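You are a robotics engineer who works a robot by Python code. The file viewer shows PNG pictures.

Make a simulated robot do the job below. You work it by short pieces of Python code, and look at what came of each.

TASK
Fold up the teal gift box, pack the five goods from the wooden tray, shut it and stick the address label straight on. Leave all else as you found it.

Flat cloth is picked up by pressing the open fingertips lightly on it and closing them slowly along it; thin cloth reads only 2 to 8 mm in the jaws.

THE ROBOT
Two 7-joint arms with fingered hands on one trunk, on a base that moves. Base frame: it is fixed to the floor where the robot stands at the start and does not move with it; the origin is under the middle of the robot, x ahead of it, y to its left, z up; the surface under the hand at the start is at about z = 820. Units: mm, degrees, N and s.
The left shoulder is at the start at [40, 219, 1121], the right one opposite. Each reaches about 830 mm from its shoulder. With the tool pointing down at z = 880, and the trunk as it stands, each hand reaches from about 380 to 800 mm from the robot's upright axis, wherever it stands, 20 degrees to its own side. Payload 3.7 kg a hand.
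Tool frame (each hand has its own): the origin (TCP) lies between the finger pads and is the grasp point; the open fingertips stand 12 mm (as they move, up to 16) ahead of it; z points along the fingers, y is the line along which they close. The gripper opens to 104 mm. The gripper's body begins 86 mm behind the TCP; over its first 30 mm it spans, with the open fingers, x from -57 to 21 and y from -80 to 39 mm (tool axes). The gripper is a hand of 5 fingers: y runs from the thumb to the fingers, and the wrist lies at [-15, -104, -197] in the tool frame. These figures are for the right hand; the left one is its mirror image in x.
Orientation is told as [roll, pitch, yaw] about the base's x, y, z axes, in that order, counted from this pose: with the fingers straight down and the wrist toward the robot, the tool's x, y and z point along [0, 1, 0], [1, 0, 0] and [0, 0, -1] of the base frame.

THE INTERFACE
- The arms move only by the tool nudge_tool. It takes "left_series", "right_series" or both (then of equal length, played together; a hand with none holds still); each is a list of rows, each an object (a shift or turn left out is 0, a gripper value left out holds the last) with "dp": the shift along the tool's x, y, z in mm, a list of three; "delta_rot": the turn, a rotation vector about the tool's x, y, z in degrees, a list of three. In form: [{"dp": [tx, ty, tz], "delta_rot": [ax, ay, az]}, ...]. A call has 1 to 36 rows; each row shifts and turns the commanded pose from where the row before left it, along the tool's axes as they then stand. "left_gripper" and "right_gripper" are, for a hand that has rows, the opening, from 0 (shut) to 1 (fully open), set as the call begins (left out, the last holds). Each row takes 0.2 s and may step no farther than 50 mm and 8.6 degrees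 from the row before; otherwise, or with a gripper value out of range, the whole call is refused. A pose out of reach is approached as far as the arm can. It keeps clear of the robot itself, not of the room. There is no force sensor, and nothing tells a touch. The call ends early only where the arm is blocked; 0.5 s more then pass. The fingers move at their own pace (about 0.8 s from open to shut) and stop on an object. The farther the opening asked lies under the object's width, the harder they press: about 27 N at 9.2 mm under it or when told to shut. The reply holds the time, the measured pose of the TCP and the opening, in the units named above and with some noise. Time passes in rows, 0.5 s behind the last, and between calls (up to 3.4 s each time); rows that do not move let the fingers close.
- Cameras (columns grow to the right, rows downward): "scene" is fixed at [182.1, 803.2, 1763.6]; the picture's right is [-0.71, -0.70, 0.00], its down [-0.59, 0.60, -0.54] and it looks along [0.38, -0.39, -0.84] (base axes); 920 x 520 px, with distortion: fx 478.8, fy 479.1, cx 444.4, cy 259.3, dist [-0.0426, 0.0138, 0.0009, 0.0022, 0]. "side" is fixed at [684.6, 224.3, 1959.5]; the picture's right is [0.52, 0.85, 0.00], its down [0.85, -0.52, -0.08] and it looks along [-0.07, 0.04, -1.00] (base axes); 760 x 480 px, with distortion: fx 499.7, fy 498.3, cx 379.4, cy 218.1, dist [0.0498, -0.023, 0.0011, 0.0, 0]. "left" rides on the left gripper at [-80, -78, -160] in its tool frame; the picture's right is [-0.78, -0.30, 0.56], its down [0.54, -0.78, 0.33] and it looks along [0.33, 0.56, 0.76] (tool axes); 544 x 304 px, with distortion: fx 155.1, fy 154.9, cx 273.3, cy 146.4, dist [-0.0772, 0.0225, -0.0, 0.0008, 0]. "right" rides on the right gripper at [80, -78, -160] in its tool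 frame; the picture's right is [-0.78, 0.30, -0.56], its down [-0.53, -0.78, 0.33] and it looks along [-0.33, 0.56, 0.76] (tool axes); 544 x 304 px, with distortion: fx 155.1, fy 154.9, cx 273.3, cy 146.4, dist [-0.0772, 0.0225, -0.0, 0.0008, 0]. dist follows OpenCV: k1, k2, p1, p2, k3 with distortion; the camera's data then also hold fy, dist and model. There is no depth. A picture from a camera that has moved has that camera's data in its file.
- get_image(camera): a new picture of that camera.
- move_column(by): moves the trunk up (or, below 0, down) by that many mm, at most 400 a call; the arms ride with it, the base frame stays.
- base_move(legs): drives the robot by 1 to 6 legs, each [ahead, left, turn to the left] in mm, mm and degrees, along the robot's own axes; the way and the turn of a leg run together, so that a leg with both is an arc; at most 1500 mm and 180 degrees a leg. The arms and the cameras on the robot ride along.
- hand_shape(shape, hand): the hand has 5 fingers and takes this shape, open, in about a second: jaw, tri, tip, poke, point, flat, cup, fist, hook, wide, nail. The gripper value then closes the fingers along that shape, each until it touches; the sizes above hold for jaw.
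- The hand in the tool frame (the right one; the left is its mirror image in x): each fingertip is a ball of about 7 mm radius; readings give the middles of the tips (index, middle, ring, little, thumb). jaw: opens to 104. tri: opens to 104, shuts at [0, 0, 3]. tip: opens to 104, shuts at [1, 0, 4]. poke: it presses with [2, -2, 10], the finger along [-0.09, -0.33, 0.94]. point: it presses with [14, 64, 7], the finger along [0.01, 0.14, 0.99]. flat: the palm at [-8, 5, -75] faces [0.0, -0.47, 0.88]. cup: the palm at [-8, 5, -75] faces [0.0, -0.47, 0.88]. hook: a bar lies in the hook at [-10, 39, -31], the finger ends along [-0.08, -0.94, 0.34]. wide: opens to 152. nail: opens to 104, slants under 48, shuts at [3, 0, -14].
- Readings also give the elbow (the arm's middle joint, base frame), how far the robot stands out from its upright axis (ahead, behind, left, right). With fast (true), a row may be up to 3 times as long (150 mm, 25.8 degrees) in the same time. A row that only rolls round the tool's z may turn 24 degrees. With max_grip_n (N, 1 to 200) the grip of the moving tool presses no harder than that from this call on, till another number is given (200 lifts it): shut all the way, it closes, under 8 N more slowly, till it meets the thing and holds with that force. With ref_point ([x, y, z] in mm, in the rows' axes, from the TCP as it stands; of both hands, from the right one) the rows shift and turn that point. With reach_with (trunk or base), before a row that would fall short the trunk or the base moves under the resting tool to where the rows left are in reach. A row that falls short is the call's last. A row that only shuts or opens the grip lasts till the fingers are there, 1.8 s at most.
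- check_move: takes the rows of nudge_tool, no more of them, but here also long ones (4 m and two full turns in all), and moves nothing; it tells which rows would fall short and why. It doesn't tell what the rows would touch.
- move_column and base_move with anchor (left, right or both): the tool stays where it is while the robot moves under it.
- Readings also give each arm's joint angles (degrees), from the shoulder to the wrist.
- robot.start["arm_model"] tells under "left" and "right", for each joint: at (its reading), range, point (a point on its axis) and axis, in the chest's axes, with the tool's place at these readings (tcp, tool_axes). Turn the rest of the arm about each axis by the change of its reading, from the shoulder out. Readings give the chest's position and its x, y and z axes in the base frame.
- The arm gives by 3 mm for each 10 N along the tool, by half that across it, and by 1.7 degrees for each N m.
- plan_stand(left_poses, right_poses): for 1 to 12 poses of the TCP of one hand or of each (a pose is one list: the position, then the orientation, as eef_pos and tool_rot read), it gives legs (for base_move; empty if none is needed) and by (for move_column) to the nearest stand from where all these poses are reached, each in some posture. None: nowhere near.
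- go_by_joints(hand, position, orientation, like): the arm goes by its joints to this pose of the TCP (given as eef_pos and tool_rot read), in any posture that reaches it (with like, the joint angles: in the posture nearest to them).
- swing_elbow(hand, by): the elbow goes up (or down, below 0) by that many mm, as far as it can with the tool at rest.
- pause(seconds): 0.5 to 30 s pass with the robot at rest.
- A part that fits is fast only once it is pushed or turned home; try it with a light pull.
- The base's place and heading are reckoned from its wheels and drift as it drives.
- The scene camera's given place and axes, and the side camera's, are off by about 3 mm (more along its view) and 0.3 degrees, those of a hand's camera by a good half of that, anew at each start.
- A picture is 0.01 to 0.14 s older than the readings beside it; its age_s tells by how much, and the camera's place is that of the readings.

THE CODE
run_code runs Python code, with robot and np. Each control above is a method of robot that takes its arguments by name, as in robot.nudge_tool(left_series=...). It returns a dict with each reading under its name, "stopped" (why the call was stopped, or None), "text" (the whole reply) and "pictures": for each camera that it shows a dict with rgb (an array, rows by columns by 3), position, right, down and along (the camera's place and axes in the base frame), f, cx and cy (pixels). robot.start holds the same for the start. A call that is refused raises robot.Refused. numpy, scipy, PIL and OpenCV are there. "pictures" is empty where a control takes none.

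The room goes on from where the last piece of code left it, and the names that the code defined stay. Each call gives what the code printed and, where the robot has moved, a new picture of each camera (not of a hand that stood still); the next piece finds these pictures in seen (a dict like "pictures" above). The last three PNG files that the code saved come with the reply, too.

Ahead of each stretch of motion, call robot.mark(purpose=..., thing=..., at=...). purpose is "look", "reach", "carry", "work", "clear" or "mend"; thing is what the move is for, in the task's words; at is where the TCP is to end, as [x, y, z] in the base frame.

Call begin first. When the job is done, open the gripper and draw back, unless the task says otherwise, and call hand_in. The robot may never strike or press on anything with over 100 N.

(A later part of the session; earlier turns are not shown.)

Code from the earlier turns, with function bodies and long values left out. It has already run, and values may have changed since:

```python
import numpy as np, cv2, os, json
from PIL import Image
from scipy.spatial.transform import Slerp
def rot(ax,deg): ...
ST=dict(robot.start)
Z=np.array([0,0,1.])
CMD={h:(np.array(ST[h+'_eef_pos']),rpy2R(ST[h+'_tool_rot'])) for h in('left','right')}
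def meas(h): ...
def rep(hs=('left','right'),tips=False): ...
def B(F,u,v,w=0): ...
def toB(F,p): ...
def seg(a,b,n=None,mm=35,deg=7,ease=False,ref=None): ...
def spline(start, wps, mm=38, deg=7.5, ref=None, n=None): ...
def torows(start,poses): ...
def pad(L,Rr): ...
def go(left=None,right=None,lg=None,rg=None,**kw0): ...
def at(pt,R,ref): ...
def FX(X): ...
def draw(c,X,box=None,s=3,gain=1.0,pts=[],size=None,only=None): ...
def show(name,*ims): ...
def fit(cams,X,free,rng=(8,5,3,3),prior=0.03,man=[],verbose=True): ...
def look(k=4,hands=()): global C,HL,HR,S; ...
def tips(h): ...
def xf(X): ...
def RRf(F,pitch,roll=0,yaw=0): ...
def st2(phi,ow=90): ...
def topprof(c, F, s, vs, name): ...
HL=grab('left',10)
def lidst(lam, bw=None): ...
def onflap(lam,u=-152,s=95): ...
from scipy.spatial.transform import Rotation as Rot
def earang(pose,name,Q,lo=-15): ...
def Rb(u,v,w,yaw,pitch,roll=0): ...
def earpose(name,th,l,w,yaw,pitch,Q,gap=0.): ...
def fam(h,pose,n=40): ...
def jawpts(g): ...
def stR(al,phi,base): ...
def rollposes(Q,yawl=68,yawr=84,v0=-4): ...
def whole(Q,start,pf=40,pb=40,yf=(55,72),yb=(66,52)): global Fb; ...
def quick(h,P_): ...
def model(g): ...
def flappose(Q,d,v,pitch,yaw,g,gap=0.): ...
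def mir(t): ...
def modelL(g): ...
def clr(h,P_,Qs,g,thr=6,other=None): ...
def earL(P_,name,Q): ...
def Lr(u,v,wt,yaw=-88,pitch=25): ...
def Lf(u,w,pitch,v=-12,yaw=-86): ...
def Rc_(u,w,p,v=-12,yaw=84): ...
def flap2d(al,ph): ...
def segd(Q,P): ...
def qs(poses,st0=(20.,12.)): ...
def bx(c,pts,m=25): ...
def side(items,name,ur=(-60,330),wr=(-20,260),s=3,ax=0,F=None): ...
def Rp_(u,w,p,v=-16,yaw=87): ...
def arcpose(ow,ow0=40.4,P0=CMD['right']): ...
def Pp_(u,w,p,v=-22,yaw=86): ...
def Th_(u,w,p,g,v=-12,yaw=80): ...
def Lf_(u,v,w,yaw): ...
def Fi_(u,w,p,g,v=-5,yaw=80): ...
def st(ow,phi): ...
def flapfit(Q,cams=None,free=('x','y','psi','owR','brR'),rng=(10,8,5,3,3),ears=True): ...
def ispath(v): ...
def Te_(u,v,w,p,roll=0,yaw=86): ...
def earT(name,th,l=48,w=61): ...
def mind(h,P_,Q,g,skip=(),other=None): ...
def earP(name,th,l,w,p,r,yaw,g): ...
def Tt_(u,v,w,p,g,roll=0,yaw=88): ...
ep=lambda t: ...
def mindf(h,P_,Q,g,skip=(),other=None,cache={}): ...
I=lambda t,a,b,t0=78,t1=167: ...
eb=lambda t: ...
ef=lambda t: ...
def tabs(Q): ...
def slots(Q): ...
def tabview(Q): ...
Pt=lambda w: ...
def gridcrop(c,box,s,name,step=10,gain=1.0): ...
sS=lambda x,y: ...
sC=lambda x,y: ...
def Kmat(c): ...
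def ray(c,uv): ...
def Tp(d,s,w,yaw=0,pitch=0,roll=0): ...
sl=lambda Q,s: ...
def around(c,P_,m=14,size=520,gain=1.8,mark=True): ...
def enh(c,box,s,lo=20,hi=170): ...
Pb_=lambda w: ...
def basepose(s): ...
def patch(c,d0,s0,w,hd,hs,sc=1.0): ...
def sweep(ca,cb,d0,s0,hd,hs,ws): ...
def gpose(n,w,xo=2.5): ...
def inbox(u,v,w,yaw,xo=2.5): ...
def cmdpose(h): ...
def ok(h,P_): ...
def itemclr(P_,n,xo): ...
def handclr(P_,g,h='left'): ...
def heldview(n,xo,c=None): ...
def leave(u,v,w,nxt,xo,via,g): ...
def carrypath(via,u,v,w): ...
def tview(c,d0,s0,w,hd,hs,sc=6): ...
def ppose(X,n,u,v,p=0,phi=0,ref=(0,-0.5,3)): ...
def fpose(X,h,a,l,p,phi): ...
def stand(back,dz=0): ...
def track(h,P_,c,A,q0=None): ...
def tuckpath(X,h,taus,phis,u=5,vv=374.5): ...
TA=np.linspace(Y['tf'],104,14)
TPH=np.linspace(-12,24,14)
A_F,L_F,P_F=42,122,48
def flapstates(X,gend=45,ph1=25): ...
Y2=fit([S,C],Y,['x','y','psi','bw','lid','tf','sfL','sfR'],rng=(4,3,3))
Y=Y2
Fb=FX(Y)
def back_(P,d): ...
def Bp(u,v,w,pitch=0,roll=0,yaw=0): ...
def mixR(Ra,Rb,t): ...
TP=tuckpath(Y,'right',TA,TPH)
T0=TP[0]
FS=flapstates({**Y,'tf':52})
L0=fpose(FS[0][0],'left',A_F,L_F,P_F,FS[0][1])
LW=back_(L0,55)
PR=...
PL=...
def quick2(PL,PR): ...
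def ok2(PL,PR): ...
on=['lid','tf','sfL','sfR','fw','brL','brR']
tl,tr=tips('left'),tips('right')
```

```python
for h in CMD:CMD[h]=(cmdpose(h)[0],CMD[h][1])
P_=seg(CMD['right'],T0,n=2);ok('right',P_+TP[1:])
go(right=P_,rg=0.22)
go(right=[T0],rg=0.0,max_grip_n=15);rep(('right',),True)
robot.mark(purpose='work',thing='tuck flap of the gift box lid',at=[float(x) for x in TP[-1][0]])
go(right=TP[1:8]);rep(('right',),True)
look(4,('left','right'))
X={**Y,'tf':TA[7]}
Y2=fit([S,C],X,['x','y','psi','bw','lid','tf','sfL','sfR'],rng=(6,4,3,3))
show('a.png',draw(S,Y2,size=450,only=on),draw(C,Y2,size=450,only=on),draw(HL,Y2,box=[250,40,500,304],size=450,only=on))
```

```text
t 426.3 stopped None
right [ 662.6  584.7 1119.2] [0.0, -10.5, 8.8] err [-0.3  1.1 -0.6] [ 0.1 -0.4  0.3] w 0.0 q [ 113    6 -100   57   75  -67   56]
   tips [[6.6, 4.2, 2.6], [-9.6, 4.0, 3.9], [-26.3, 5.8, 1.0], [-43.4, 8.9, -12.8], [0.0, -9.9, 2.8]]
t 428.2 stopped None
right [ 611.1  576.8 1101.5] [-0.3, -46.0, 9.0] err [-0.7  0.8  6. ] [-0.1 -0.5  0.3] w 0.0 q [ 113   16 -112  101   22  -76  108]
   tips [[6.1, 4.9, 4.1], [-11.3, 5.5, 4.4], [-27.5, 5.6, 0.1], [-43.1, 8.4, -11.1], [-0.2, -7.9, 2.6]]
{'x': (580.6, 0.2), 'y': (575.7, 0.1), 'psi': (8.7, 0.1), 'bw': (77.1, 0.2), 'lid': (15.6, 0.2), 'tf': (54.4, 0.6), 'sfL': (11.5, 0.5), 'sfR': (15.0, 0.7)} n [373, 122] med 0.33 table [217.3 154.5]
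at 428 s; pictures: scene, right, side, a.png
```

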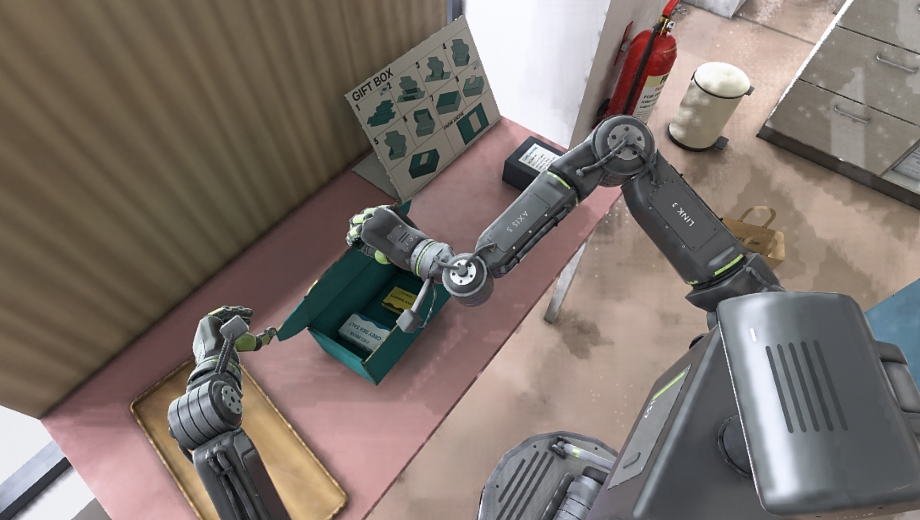

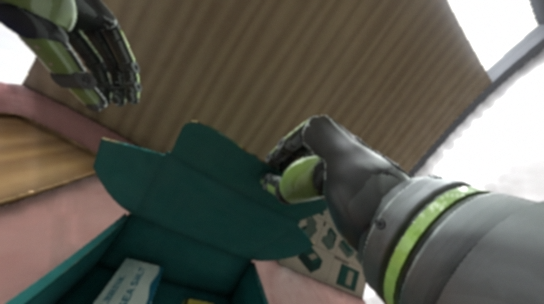

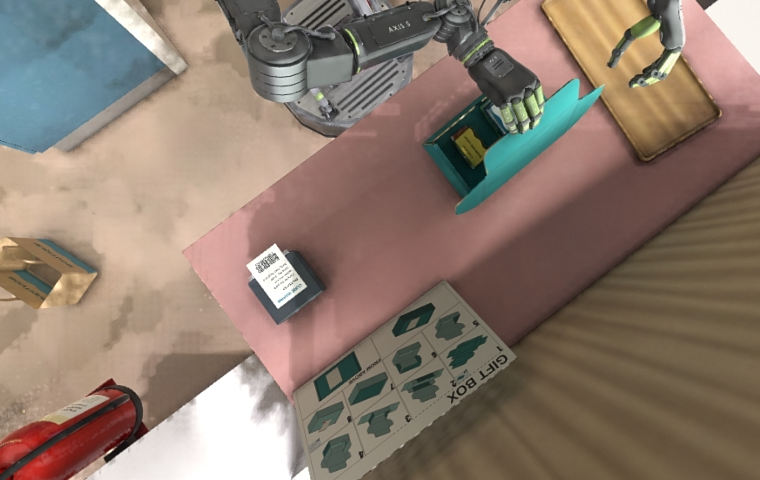

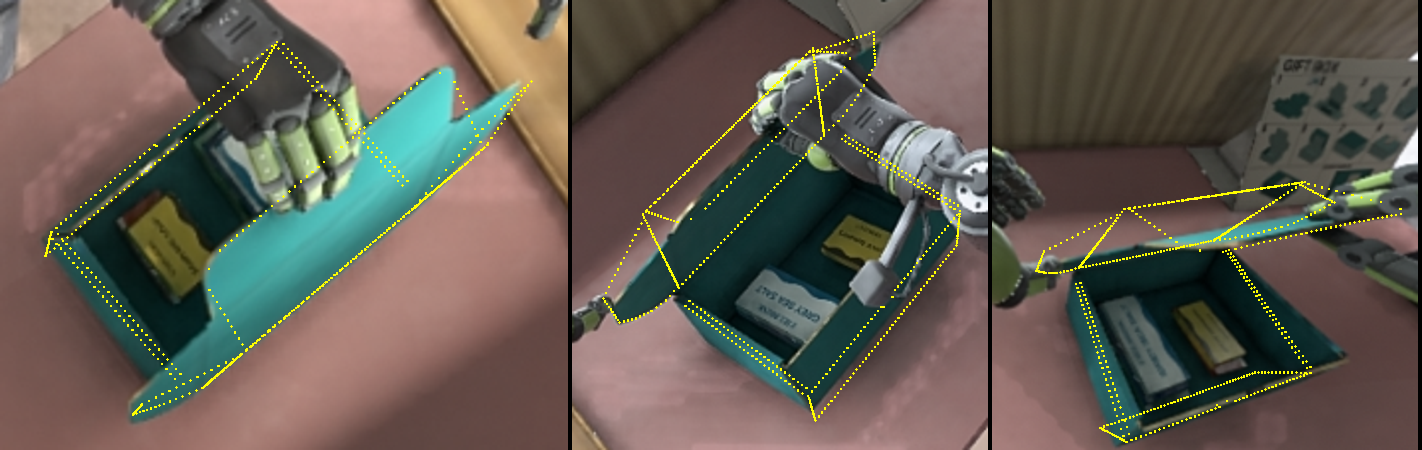

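```python
a=gridcrop(S,[410,50,620,230],5) if False else None
show('a.png',draw(S,Y,box=[410,60,620,230],s=4,only=[],gain=1.3),draw(C,Y,box=[265,185,475,395],s=3.3,only=[],gain=1.6))
show('b.png',draw(HL,Y,box=[250,110,544,304],s=3.2,only=[],gain=1.5),draw(HR,Y,box=[60,100,340,304],s=3,only=[],gain=1.6))
```

```text
at 428 s; pictures: a.png, b.png
```

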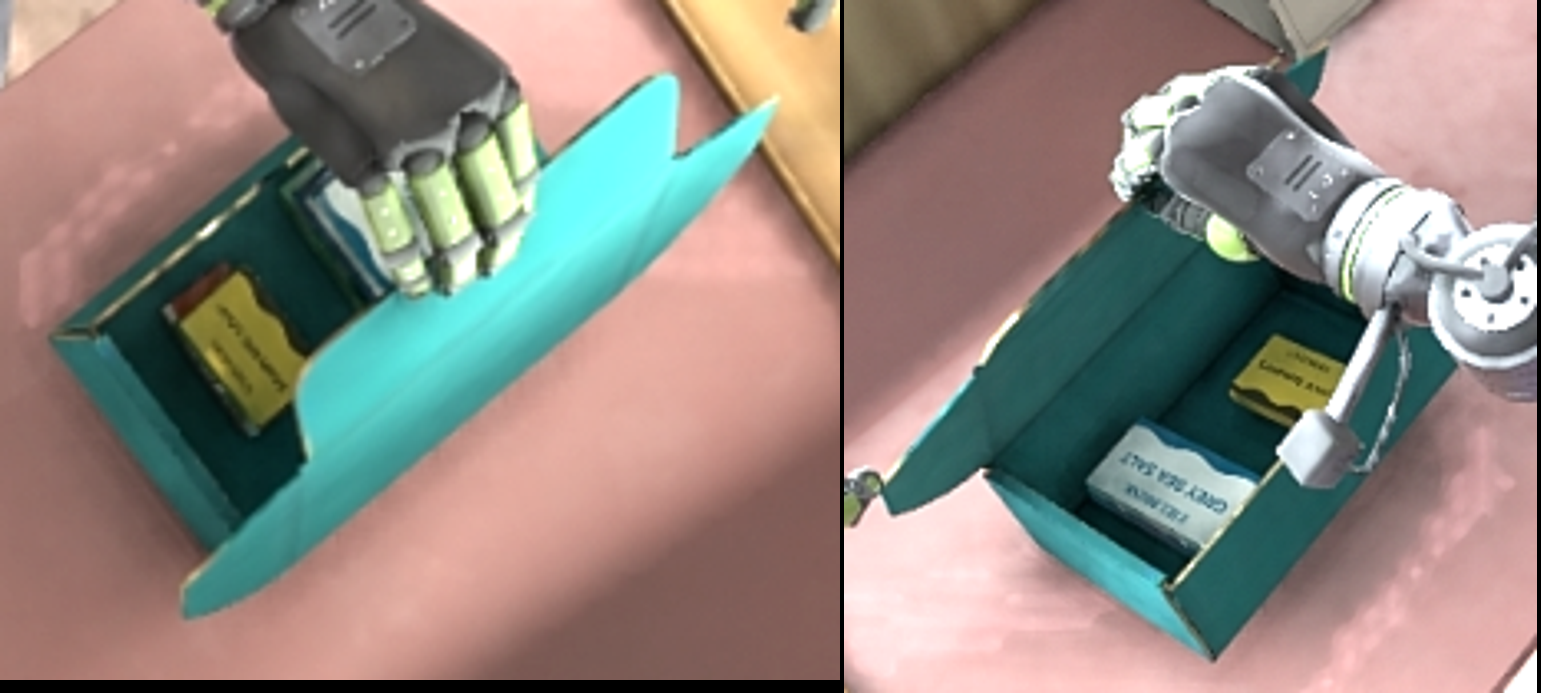

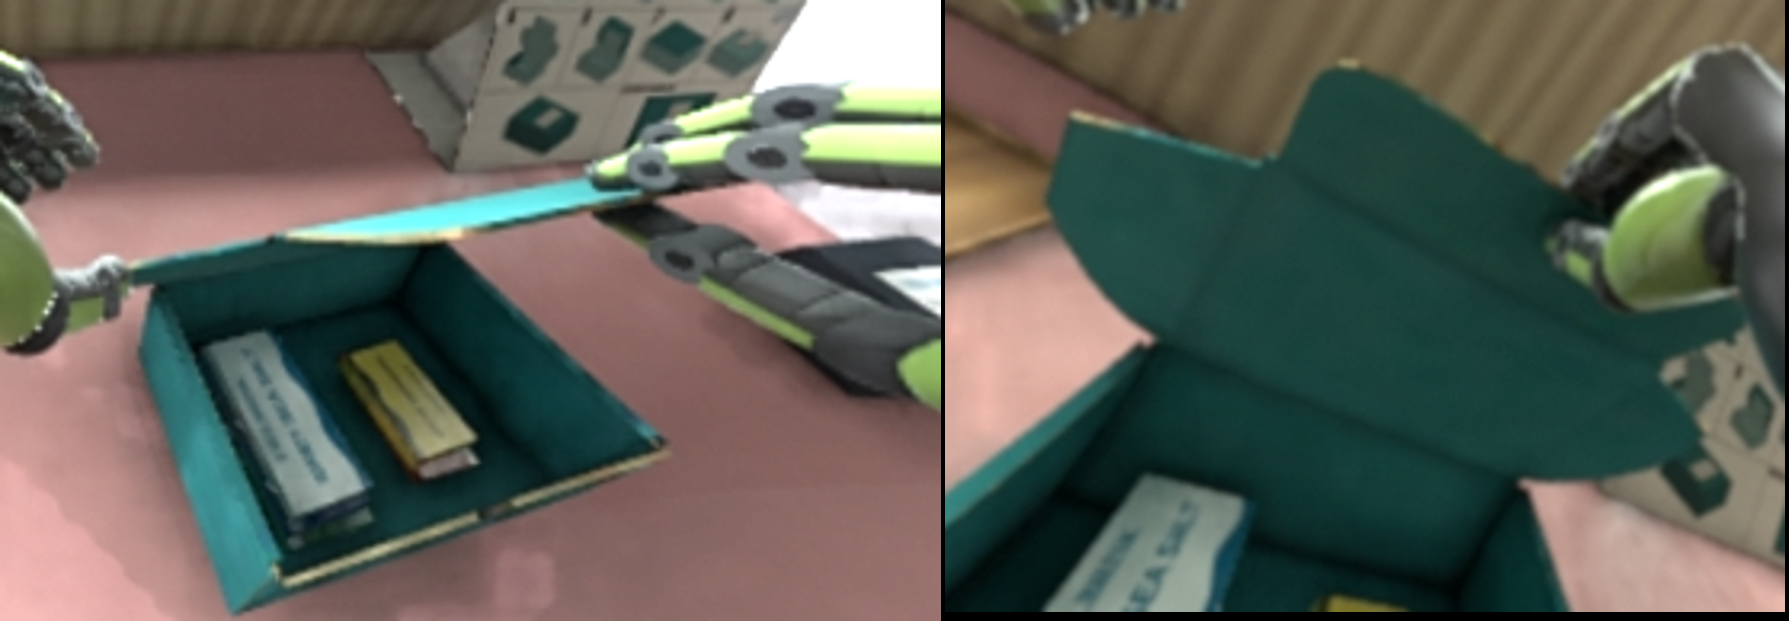

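```python
man=[(S,'lid',-114,314.5,(578.2,99)),(S,'lid',114,314.5,(487,174.5)),(S,'sfL',-186.5,285,(604,84)),(S,'fw',123,-158,(423.2,143.2)),
(C,'fw',-123,-158,(362.7,362.7)),(C,'fl',-124.5,-78,(376.3,384.5)),(C,'bw',-123,160,(307.2,327.5)),(C,'lid',-114,314.5,(305.1,297.2)),
(HL,'fw',-123,-158,(336.4,289.2)),(HL,'fw',123,-158,(457.6,250.1)),(HL,'lid',-114,314.5,(335.4,183.2)),
(HR,'lid',-114,314.5,(169.5,152.2)),(HR,'sfL',-186.5,285,(101.8,137.8)),(HR,'lid',-114,160,(129.5,214.5)),(HR,'lid',114,160,(251.2,260.2))]
X={**Y,'tip':10,'lid':25,'tf':25,'x':Y['x']+10}
X=fit([],X,['x','y','psi','tip','bw','lid','sfL'],rng=(3,),man=man)
X=fit([S,C,HR],X,['x','y','psi','tip','bw','lid','tf','sfL','sfR'],rng=(8,5,3,3))
show('a.png',draw(S,X,size=450,only=on),draw(C,X,size=450,only=on),draw(HR,X,box=[60,100,340,304],size=450,only=on))
R_,t_=xf(X)['tf'];print([((p-t_)@R_).round(1) for p in tips('right')])
side([('box',X,'teal',['fl','fw','bw','lid','tf','owR']),('right',meas('right'),0.02,'red')],'b.png',ur=(-200,200),wr=(-10,400),s=2,ax=1)
XA=X
```

```text
{'x': (576.0, 3.1), 'y': (573.1, 0.4), 'psi': (8.0, 0.2), 'tip': (11.1, 1.7), 'bw': (87.5, 1.3), 'lid': (26.9, 3.1), 'sfL': (0.4, 0.7)} n [] med 2.85 table [212.5 152.4]
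{'x': (570.5, 0.4), 'y': (574.8, 0.1), 'psi': (8.2, 0.1), 'tip': (15.2, 0.3), 'bw': (84.2, 0.1), 'lid': (34.3, 0.3), 'tf': (16.5, 0.3), 'sfL': (0.3, 0.2), 'sfR': (1.1, 0.4)} n [225, 278, 103] med 0.34 table [207.2 154.6]
[array([ -2.4, 374. ,  -5.4]), array([ 15. , 373.8,  -6.3]), array([ 31.2, 377.9,  -5.3]), array([ 46.9, 389.5,  -5.1]), array([  4.1, 371.8,   7.2])]
at 428 s; pictures: a.png, b.png
```

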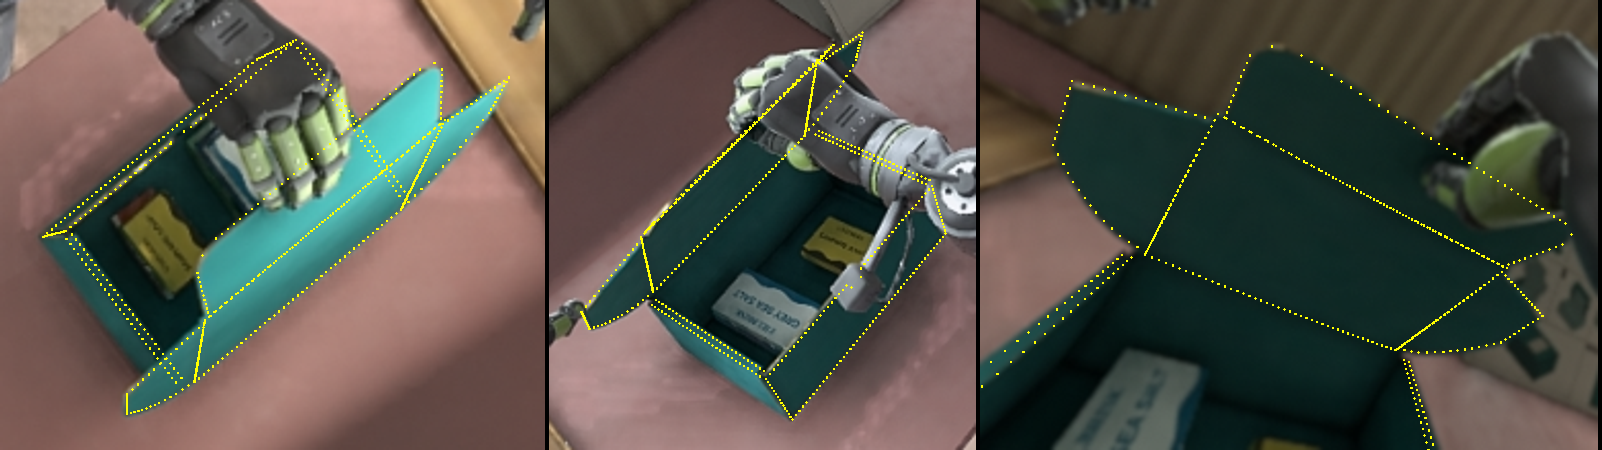

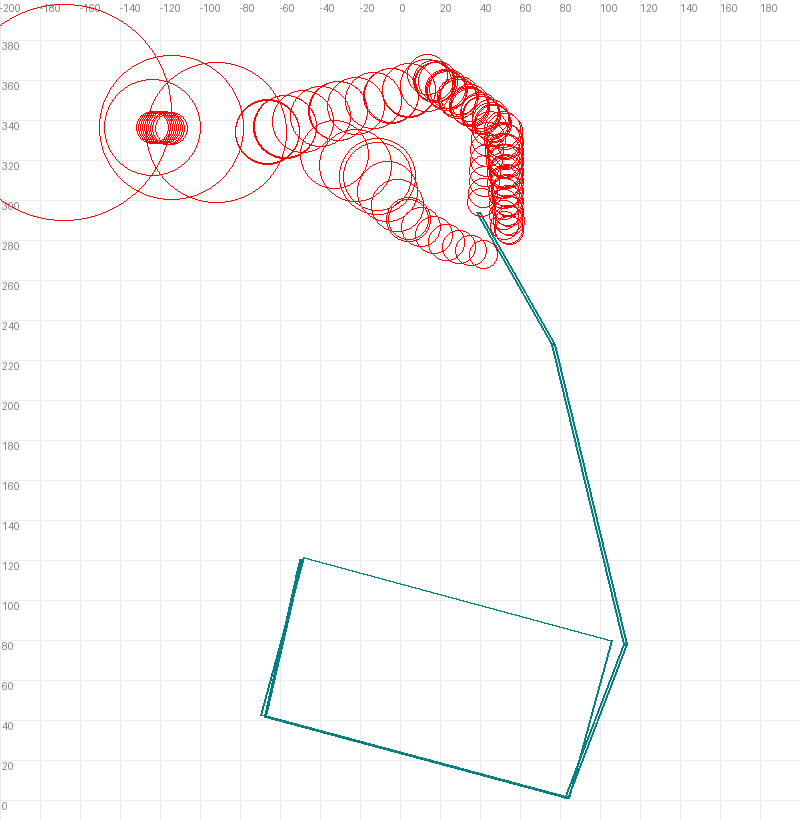

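```python
def wallL(X,v=-36,w=66,pitch=6):
    R,t=xf(X)['fl'];F=FX(X);Rt=R@np.c_[F[1],F[2],Z].T
    return at(R@np.array([-121.3,v,w-1])+t,Rt@RRf(F,pitch,0,-90),[0,-0.5,3])
Wg=wallL(XA);print(toB(Fb,Wg[0]),toB(Fb,CMD['left'][0]))
PL=spline(CMD['left'],[(B(Fb,-205,30,235),mixR(CMD['left'][1],Wg[1],.3)),(B(Fb,-165,-12,190),mixR(CMD['left'][1],Wg[1],.75)),back_(Wg,40),Wg],mm=35,deg=8)
print(len(PL),[ '%d'%mindf('left',p,XA,0.3,other=(meas('right'),0.02))[0] for p in PL],mindf('left',PL[-1],XA,0.3,other=(meas('right'),0.02)))
SS=[{**XA,'tip':XA['tip']*(1-t),'lid':XA['lid']+(10-XA['lid'])*t,'tf':XA['tf']+(44-XA['tf'])*t,'bw':84.5} for t in np.linspace(0,1,6)[1:]]
PH=list(np.linspace(-14,0,6)[1:])
SS2=[{**SS[-1],'tf':t} for t in np.linspace(44,104,9)[1:]];PH2=list(np.linspace(0,25,9)[1:])
RL1=[ppose(X,'tf',4.5,373.5,0,f) for X,f in zip(SS,PH)];RL2=[ppose(X,'tf',4.5,373.5,0,f) for X,f in zip(SS2,PH2)];LL1=[wallL(X) for X in SS]
print(toB(Fb,CMD['right'][0]).round(),[toB(Fb,p[0]).round().tolist() for p in RL1+RL2])
print([ '%d %s'%mindf('left',l,X,0.05,skip=[('','owL'),('','iwL'),('','brL'),('','feL'),('','beL')],other=(r,0.02)) for l,r,X in zip(LL1+[LL1[-1]]*8,RL1+RL2,SS+SS2)])
print(quick2(PL+LL1,[CMD['right']]*len(PL)+RL1+RL2))
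```

```text
[-121.0863005    -8.38383395   96.48803939] [-195.58889534   89.30526928  246.77195547]
14 ['33', '31', '33', '34', '34', '33', '28', '22', '16', '12', '5', '-1', '2', '11'] (11.176769135805088, 'thumbtip-owL')
[  5.  46. 275.] [[5.0, 42.0, 282.0], [5.0, 39.0, 282.0], [5.0, 37.0, 281.0], [5.0, 35.0, 280.0], [5.0, 33.0, 278.0], [5.0, 28.0, 272.0], [5.0, 24.0, 265.0], [5.0, 21.0, 258.0], [5.0, 19.0, 250.0], [5.0, 17.0, 242.0], [5.0, 17.0, 234.0], [5.0, 18.0, 226.0], [5.0, 20.0, 219.0]]
['20 flange-sfL', '29 index-fw', '29 index-fw', '29 index-fw', '29 index-fw', '29 index-fw', '29 index-fw', '29 index-fw', '29 index-fw', '29 index-fw', '29 index-fw', '29 index-fw', '29 index-fw']
every row is in reach
at 428 s; pictures: scene, side
```

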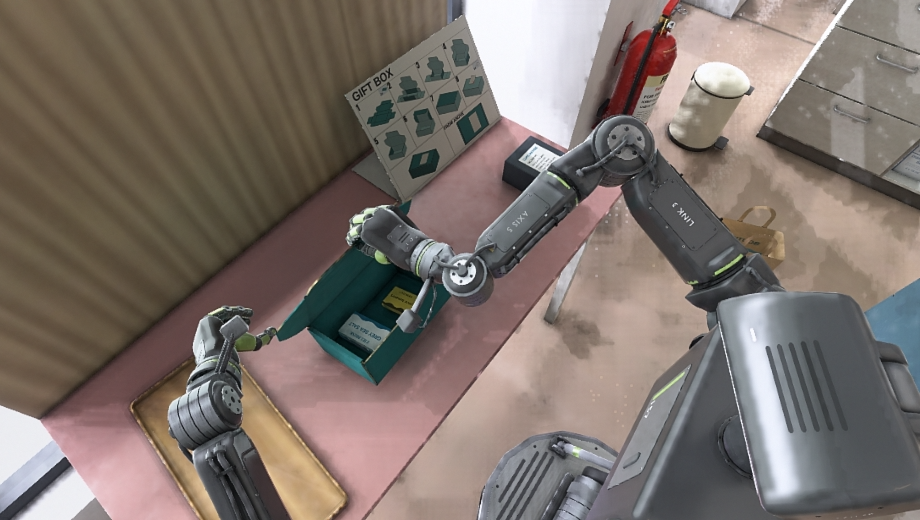

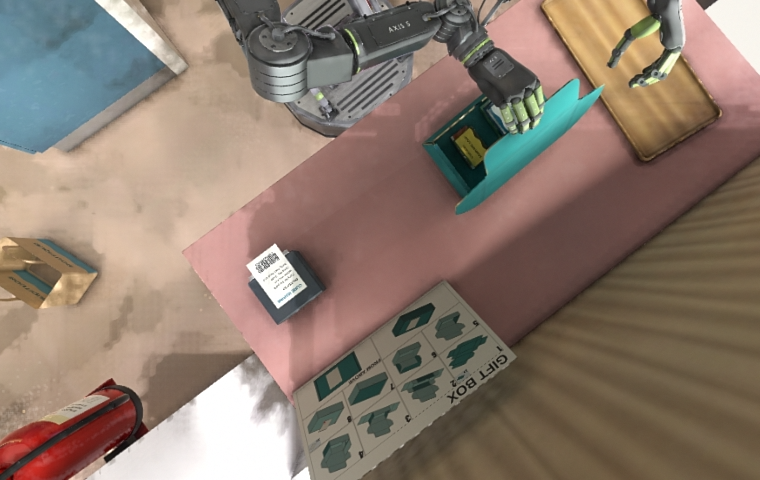

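```python
def wallL(X,v=-42,w=66,pitch=6,lean=10):
    R,t=xf(X)['fl'];F=FX(X);Rt=R@np.c_[F[1],F[2],Z].T
    return at(R@np.array([-121.3,v,w-1])+t,Rt@rot(F[1],lean)@RRf(F,pitch,0,-90),[0,-0.5,3])
Wg=wallL(XA)
PL=spline(CMD['left'],[(B(Fb,-205,20,232),mixR(CMD['left'][1],Wg[1],.3)),(B(Fb,-165,-22,185),mixR(CMD['left'][1],Wg[1],.75)),back_(Wg,40),Wg],mm=35,deg=8)
print(len(PL),[ '%d %s'%mindf('left',p,XA,0.3,other=(meas('right'),0.02)) for p in PL])
LL1=[wallL(X) for X in SS]
print([ '%d %s'%mindf('left',l,X,0.05,skip=[('','owL'),('','iwL'),('','brL'),('','feL'),('','beL')],other=(r,0.02)) for l,r,X in zip(LL1+[LL1[-1]]*8,RL1+RL2,SS+SS2)])
print(quick2(PL+LL1,[CMD['right']]*len(PL)+RL1+RL2))
```

```text
14 ['32 middletip-sfL', '32 middletip-sfL', '36 middle-sfL', '40 ring-sfL', '40 ring-sfL', '40 ring-sfL', '36 little-sfL', '33 little-sfL', '29 little-sfL', '27 little-sfL', '22 little-tf', '15 little-tf', '16 indextip-brL', '11 thumbtip-owL']
['19 index-fw', '19 index-fw', '19 index-fw', '19 index-fw', '19 index-fw', '19 index-fw', '19 index-fw', '19 index-fw', '19 index-fw', '19 index-fw', '19 index-fw', '19 index-fw', '19 index-fw']
every row is in reach
at 428 s; pictures: scene, side
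```

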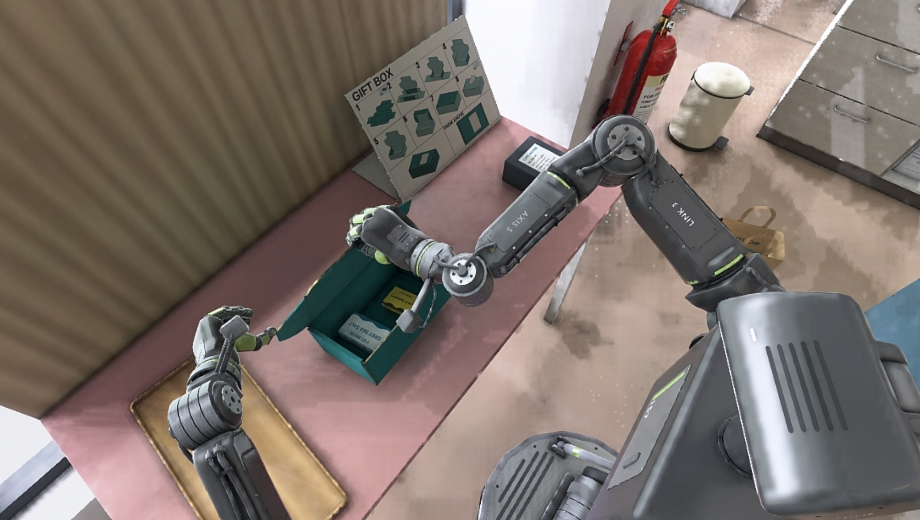

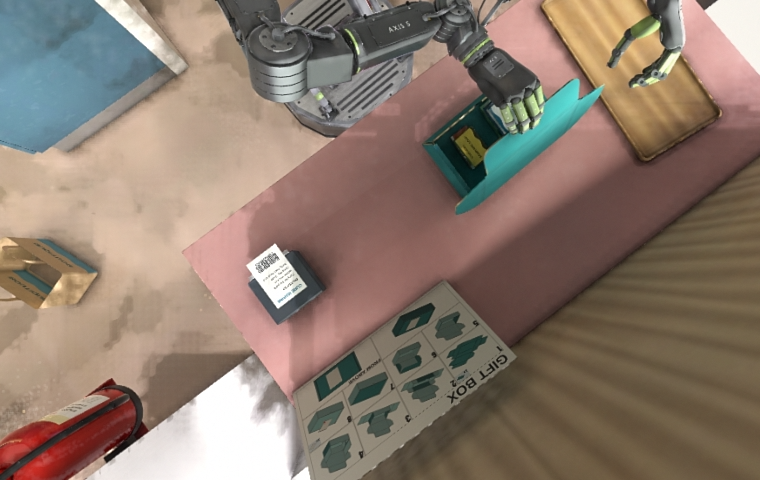

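```python
robot.mark(purpose='mend',thing='gift box',at=[float(x) for x in Wg[0]])
go(left=PL,lg=0.3);rep(tips=True)
look(4,('left','right'))
X=fit([S,C,HR],XA,['x','y','psi','tip','bw','lid','tf'],rng=(4,3,3))
R_,t_=xf(X)['fl'];print([((p-t_)@R_).round(1) for p in tips('left')])
show('a.png',draw(C,X,size=450,only=on,pts=tips('left')),draw(HL,X,box=[150,40,500,304],size=450,only=on),draw(HR,X,box=[0,100,300,304],size=450,only=on))
```

```text
t 431.4 stopped None
left [532.7 691.7 918. ] [-5.2, -6.4, -81.3] err [-0.1 -0.  -0.2] [-0.4 -0.1 -0.1] w 31.8 q [ 70  26 -53  57 101 -88 -62]
   tips [[-5.8, 21.8, 4.3], [11.1, 21.7, 3.5], [27.3, 22.9, 0.7], [42.2, 24.9, -11.8], [0.4, -23.2, 2.9]]
right [ 610.3  577.4 1101.3] [-0.1, -46.1, 9.2] err [-1.5  1.4  5.8] [ 0.  -0.6  0.6] w 0.0 q [ 113   16 -113  101   22  -75  108]
   tips [[6.1, 4.9, 4.1], [-11.3, 5.5, 4.4], [-27.5, 5.6, 0.1], [-43.8, 9.5, -12.0], [-0.1, -6.8, 1.8]]
{'x': (567.2, 0.3), 'y': (573.4, 0.1), 'psi': (8.1, 0.0), 'tip': (18.0, 0.2), 'bw': (83.6, 0.1), 'lid': (38.6, 0.2), 'tf': (14.9, 0.3)} n [258, 183, 65] med 0.36 table [203.8 153.6]
[array([-99.8, -48. ,  59.6]), array([-100. ,  -31.7,   64.1]), array([-99.1, -16.6,  70.6]), array([-98.5,  -4.9,  86.2]), array([-144.7,  -41.2,   57.4])]
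at 432 s; pictures: scene, left, side, a.png
```

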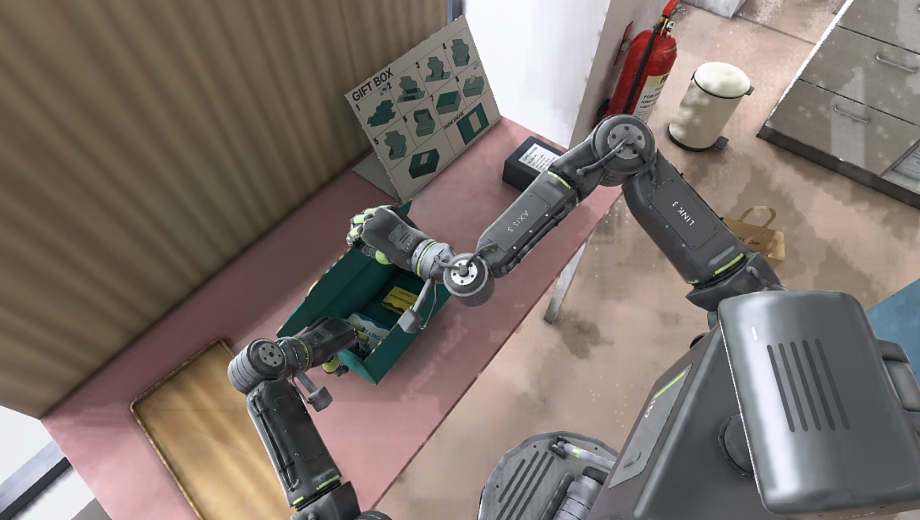

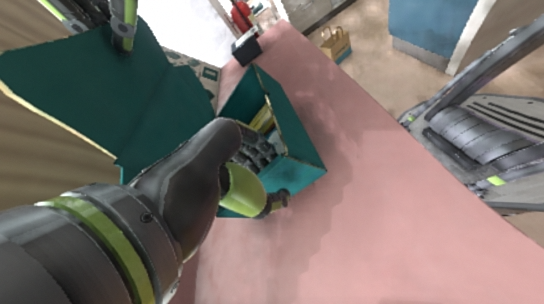

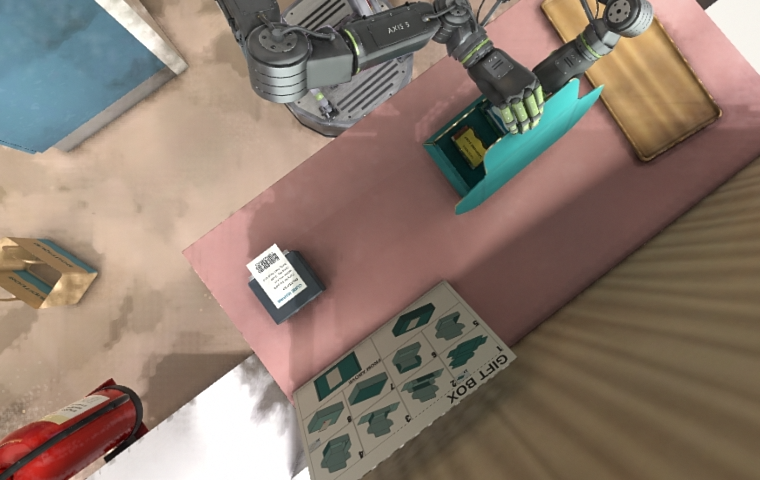

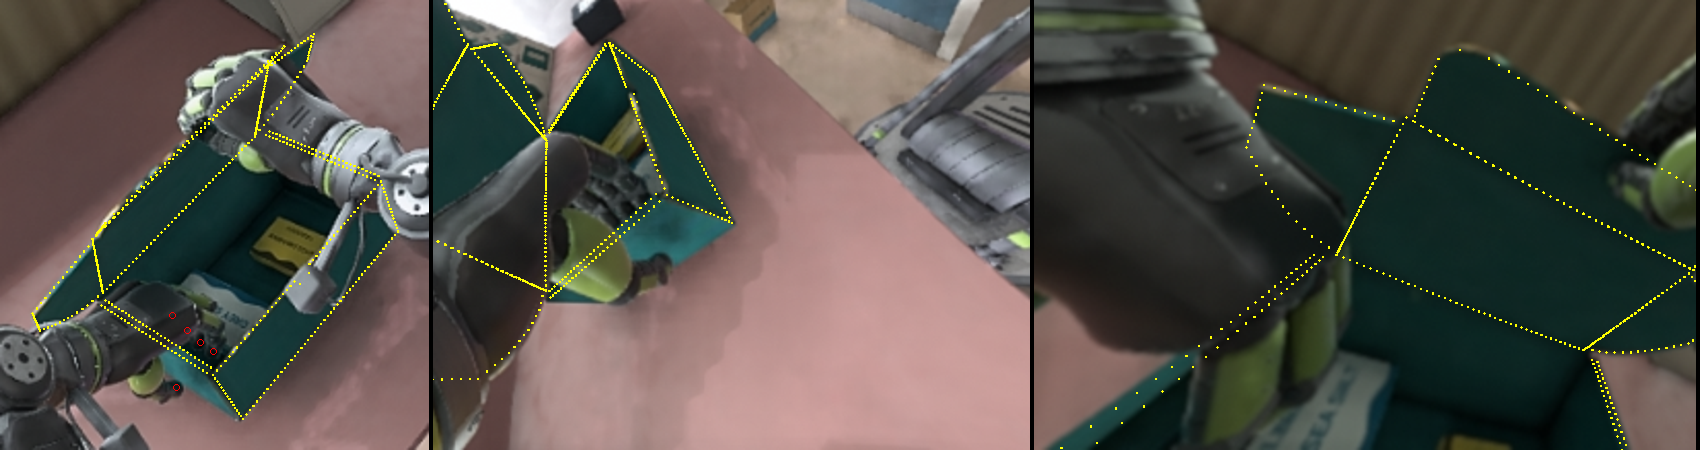

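```python
XA=X
def onpanel(Xa,Xb,n,P):
    Ra,ta=xf(Xa)[n];Rb_,tb=xf(Xb)[n];Rr=Rb_@Ra.T;return (tb+Rr@(P[0]-ta),Rr@P[1])
Wc=(CMD['left'][0]+Fb[1]*1.0,CMD['left'][1])
SS=[{**XA,'tip':XA['tip']*(1-t),'lid':XA['lid']+(11-XA['lid'])*t,'tf':XA['tf']+(42-XA['tf'])*t,'bw':XA['bw']+(84.8-XA['bw'])*t} for t in np.linspace(0,1,7)[1:]]
PH=list(np.linspace(-14,-2,7)[1:])
RL1=[ppose(X,'tf',4.5,373.5,0,f) for X,f in zip(SS,PH)];RL1=[(p-Z*3,R) for p,R in RL1]
LL1=[onpanel(XA,X,'fl',Wc) for X in SS]
print([toB(Fb,p[0]).round().tolist() for p in RL1],[toB(Fb,p[0]).round().tolist() for p in LL1])
ok2(LL1,RL1)
go(left=[Wc],lg=0.0,max_grip_n=18);rep(('left',),True)
go(left=LL1,right=RL1);rep(tips=True)
look(4,('left','right'))
X=fit([S,C,HR],SS[-1],['x','y','psi','tip','bw','lid','tf'],rng=(6,4,3,3))
show('a.png',draw(S,X,size=450,only=on),draw(C,X,size=450,only=on,pts=tips('left')),draw(HR,X,box=[0,100,300,304],size=450,only=on))
```

```text
[[6.0, 42.0, 278.0], [6.0, 39.0, 278.0], [6.0, 36.0, 278.0], [6.0, 32.0, 278.0], [6.0, 29.0, 277.0], [6.0, 26.0, 275.0]] [[-120.0, -20.0, 93.0], [-120.0, -24.0, 88.0], [-120.0, -29.0, 82.0], [-120.0, -33.0, 76.0], [-120.0, -37.0, 70.0], [-120.0, -40.0, 64.0]]
t 432.2 stopped None
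left [532.7 691.3 918.7] [-5.2, -6.5, -81.2] err [-0.3  0.6  0.5] [-0.5 -0.1  0. ] w 19.5 q [ 70  26 -53  57 101 -88 -62]
   tips [[-5.8, 17.7, 4.9], [10.1, 14.8, 4.0], [27.2, 14.1, 1.1], [42.0, 18.8, -12.6], [0.6, -16.8, 3.6]]
t 433.9 stopped None
left [508.8 688.3 885.7] [13.3, -6.0, -83.3] err [1.  1.2 1.8] [-0.1 -0.4 -0.1] w 3.3 q [ 59  38 -53  85  93 -69 -62]
   tips [[-6.2, 6.7, 3.1], [12.1, 7.7, 4.4], [27.1, 9.4, -0.2], [43.1, 5.9, -12.1], [0.1, -12.3, 3.0]]
right [ 587.2  573.6 1106. ] [0.3, -50.9, 8.9] err [-4.6  1.2 10.7] [ 0.4 -1.1  1. ] w 0.4 q [ 113   16 -113  107   16  -82  111]
   tips [[4.6, 6.2, 4.3], [-11.2, 5.3, 4.5], [-27.0, 6.1, 0.9], [-42.8, 11.2, -11.9], [-0.1, -6.8, 1.8]]
{'x': (573.8, 0.2), 'y': (575.1, 0.1), 'psi': (7.3, 0.0), 'tip': (-6.9, 0.4), 'bw': (79.9, 0.3), 'lid': (17.4, 0.2), 'tf': (14.7, 0.2)} n [310, 236, 74] med 0.32 table [210.5 154.6]
at 434 s; pictures: scene, right, left, side, a.png
```

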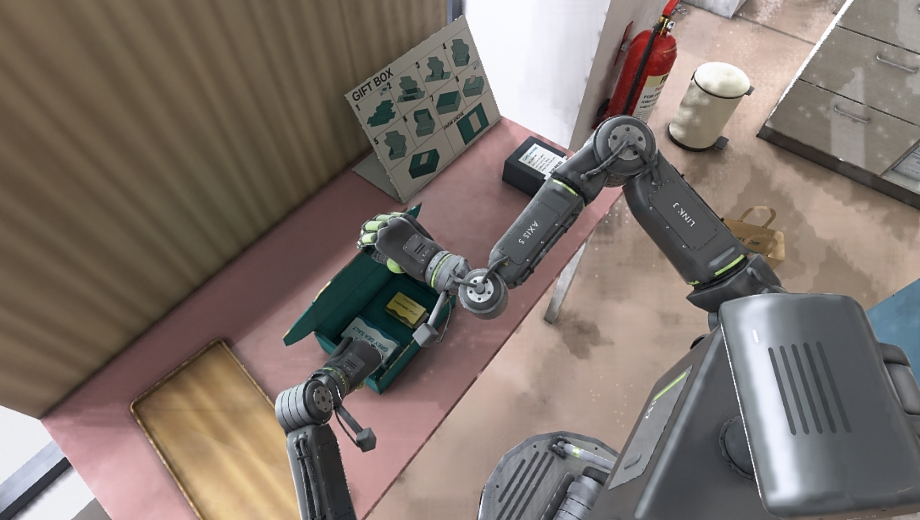

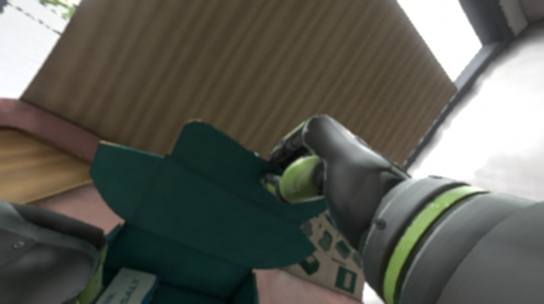

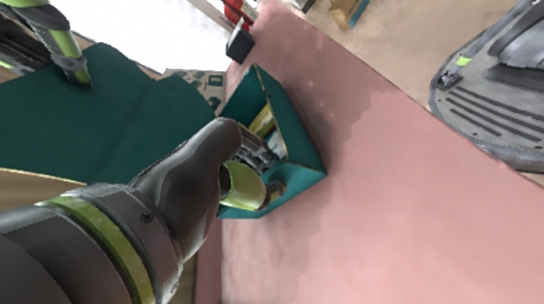

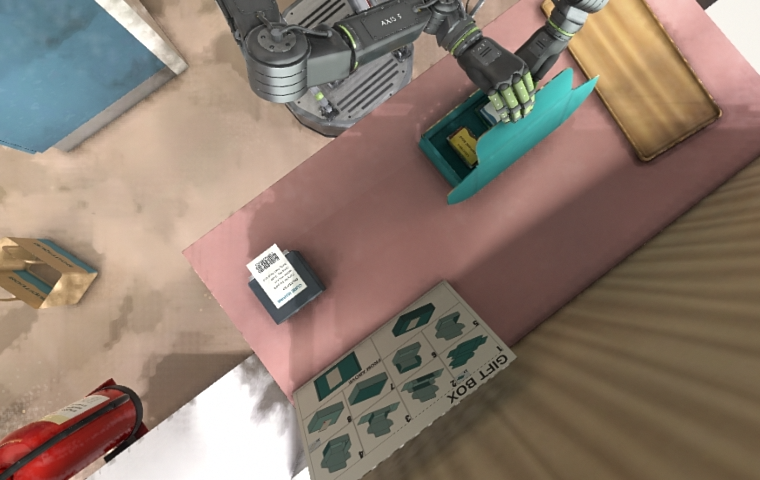

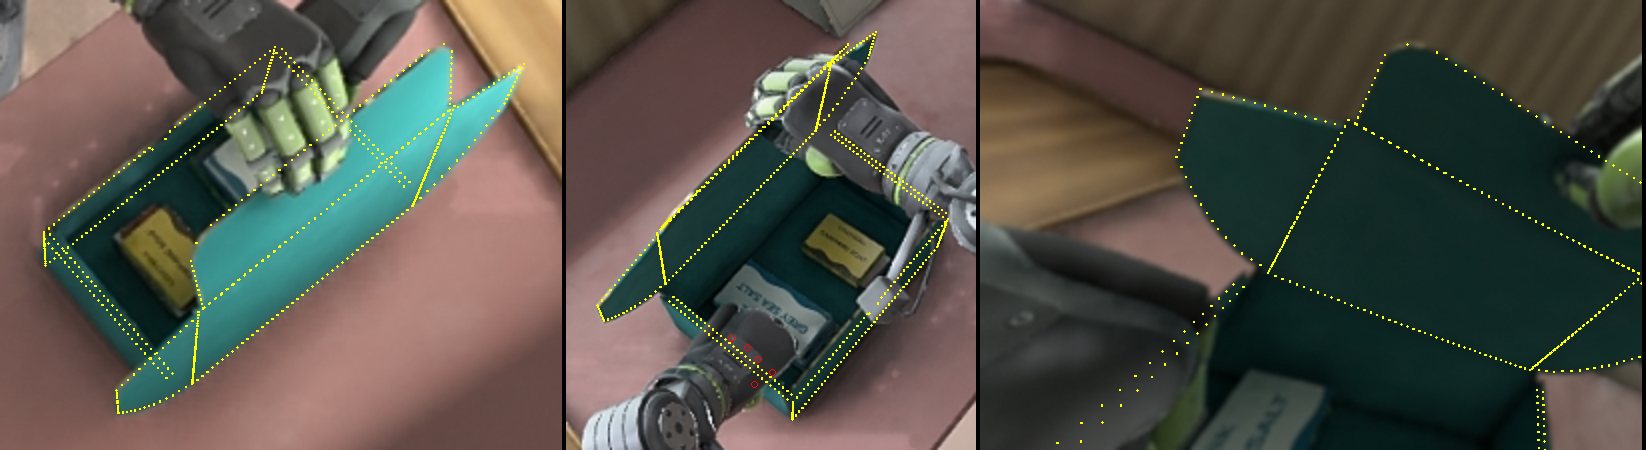

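```python
look(8,('left','right'))
X0={**X,'tip':0,'bw':84,'lid':20}
X1=fit([S,C,HR],X0,['x','y','psi','bw','lid','tf'],rng=(6,4,3,3))
X2=fit([S,C,HR,HL],X1,['x','y','psi','z','tip','bw','lid','tf','fw'],rng=(4,3,3))
for X_ in(X1,X2):
    R_,t_=xf(X_)['tf'];print([((p-t_)@R_).round(1).tolist() for p in tips('right')])
    R_,t_=xf(X_)['fl'];print([((p-t_)@R_).round(1).tolist() for p in tips('left')])
on2=on+['bw','owL','owR']
show('a.png',draw(S,X1,size=450,only=on2),draw(C,X1,size=450,only=on2,gain=1.5),draw(HR,X1,box=[60,100,340,304],size=450,only=on2,gain=1.5))
show('b.png',draw(HL,X1,box=[0,20,340,240],s=4,only=on2,gain=1.5))
side([('box',X1,'teal',['fl','fw','bw','lid','tf','owR']),('box',X2,'blue',['fl','fw','bw','lid','tf','owR']),('right',meas('right'),0.02,'red')],'c.png',ur=(-200,200),wr=(-10,400),s=2,ax=1)
print(cmdpose('right')[0]-CMD['right'][0],ST['chest position'])
```

```text
{'x': (568.9, 0.1), 'y': (574.0, 0.1), 'psi': (7.3, 0.0), 'bw': (83.3, 0.1), 'lid': (20.8, 0.1), 'tf': (14.7, 0.2)} n [282, 209, 78] med 0.25 table [205.5 154. ]
{'x': (568.4, 0.2), 'y': (574.4, 0.1), 'psi': (7.2, 0.0), 'z': (-1.5, 0.2), 'tip': (0.6, 0.2), 'bw': (83.4, 0.1), 'lid': (21.3, 0.2), 'tf': (14.5, 0.2), 'fw': (87.2, 0.2)} n [275, 215, 68, 211] med 0.27 table [205.  154.5]
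[[-2.1, 375.3, -5.3], [13.7, 374.5, -4.9], [29.5, 377.9, -4.7], [45.6, 391.4, -5.1], [2.9, 372.7, 7.6]]
[[-114.0, -50.4, 61.0], [-113.1, -32.3, 64.0], [-112.1, -18.8, 72.1], [-117.1, -5.9, 86.9], [-133.0, -44.1, 60.5]]
[[-1.7, 376.8, -5.6], [14.1, 376.0, -5.3], [30.0, 379.3, -5.1], [46.1, 392.8, -5.4], [3.4, 374.1, 7.3]]
[[-113.3, -50.9, 61.0], [-112.5, -32.9, 64.2], [-111.5, -19.4, 72.5], [-116.5, -6.7, 87.4], [-132.3, -44.7, 60.6]]
[ 0.7209548  -0.31618258  0.06408998] [-5.6, 489.3, 1136.8]
at 434 s; pictures: scene, side, a.png, b.png, c.png
```

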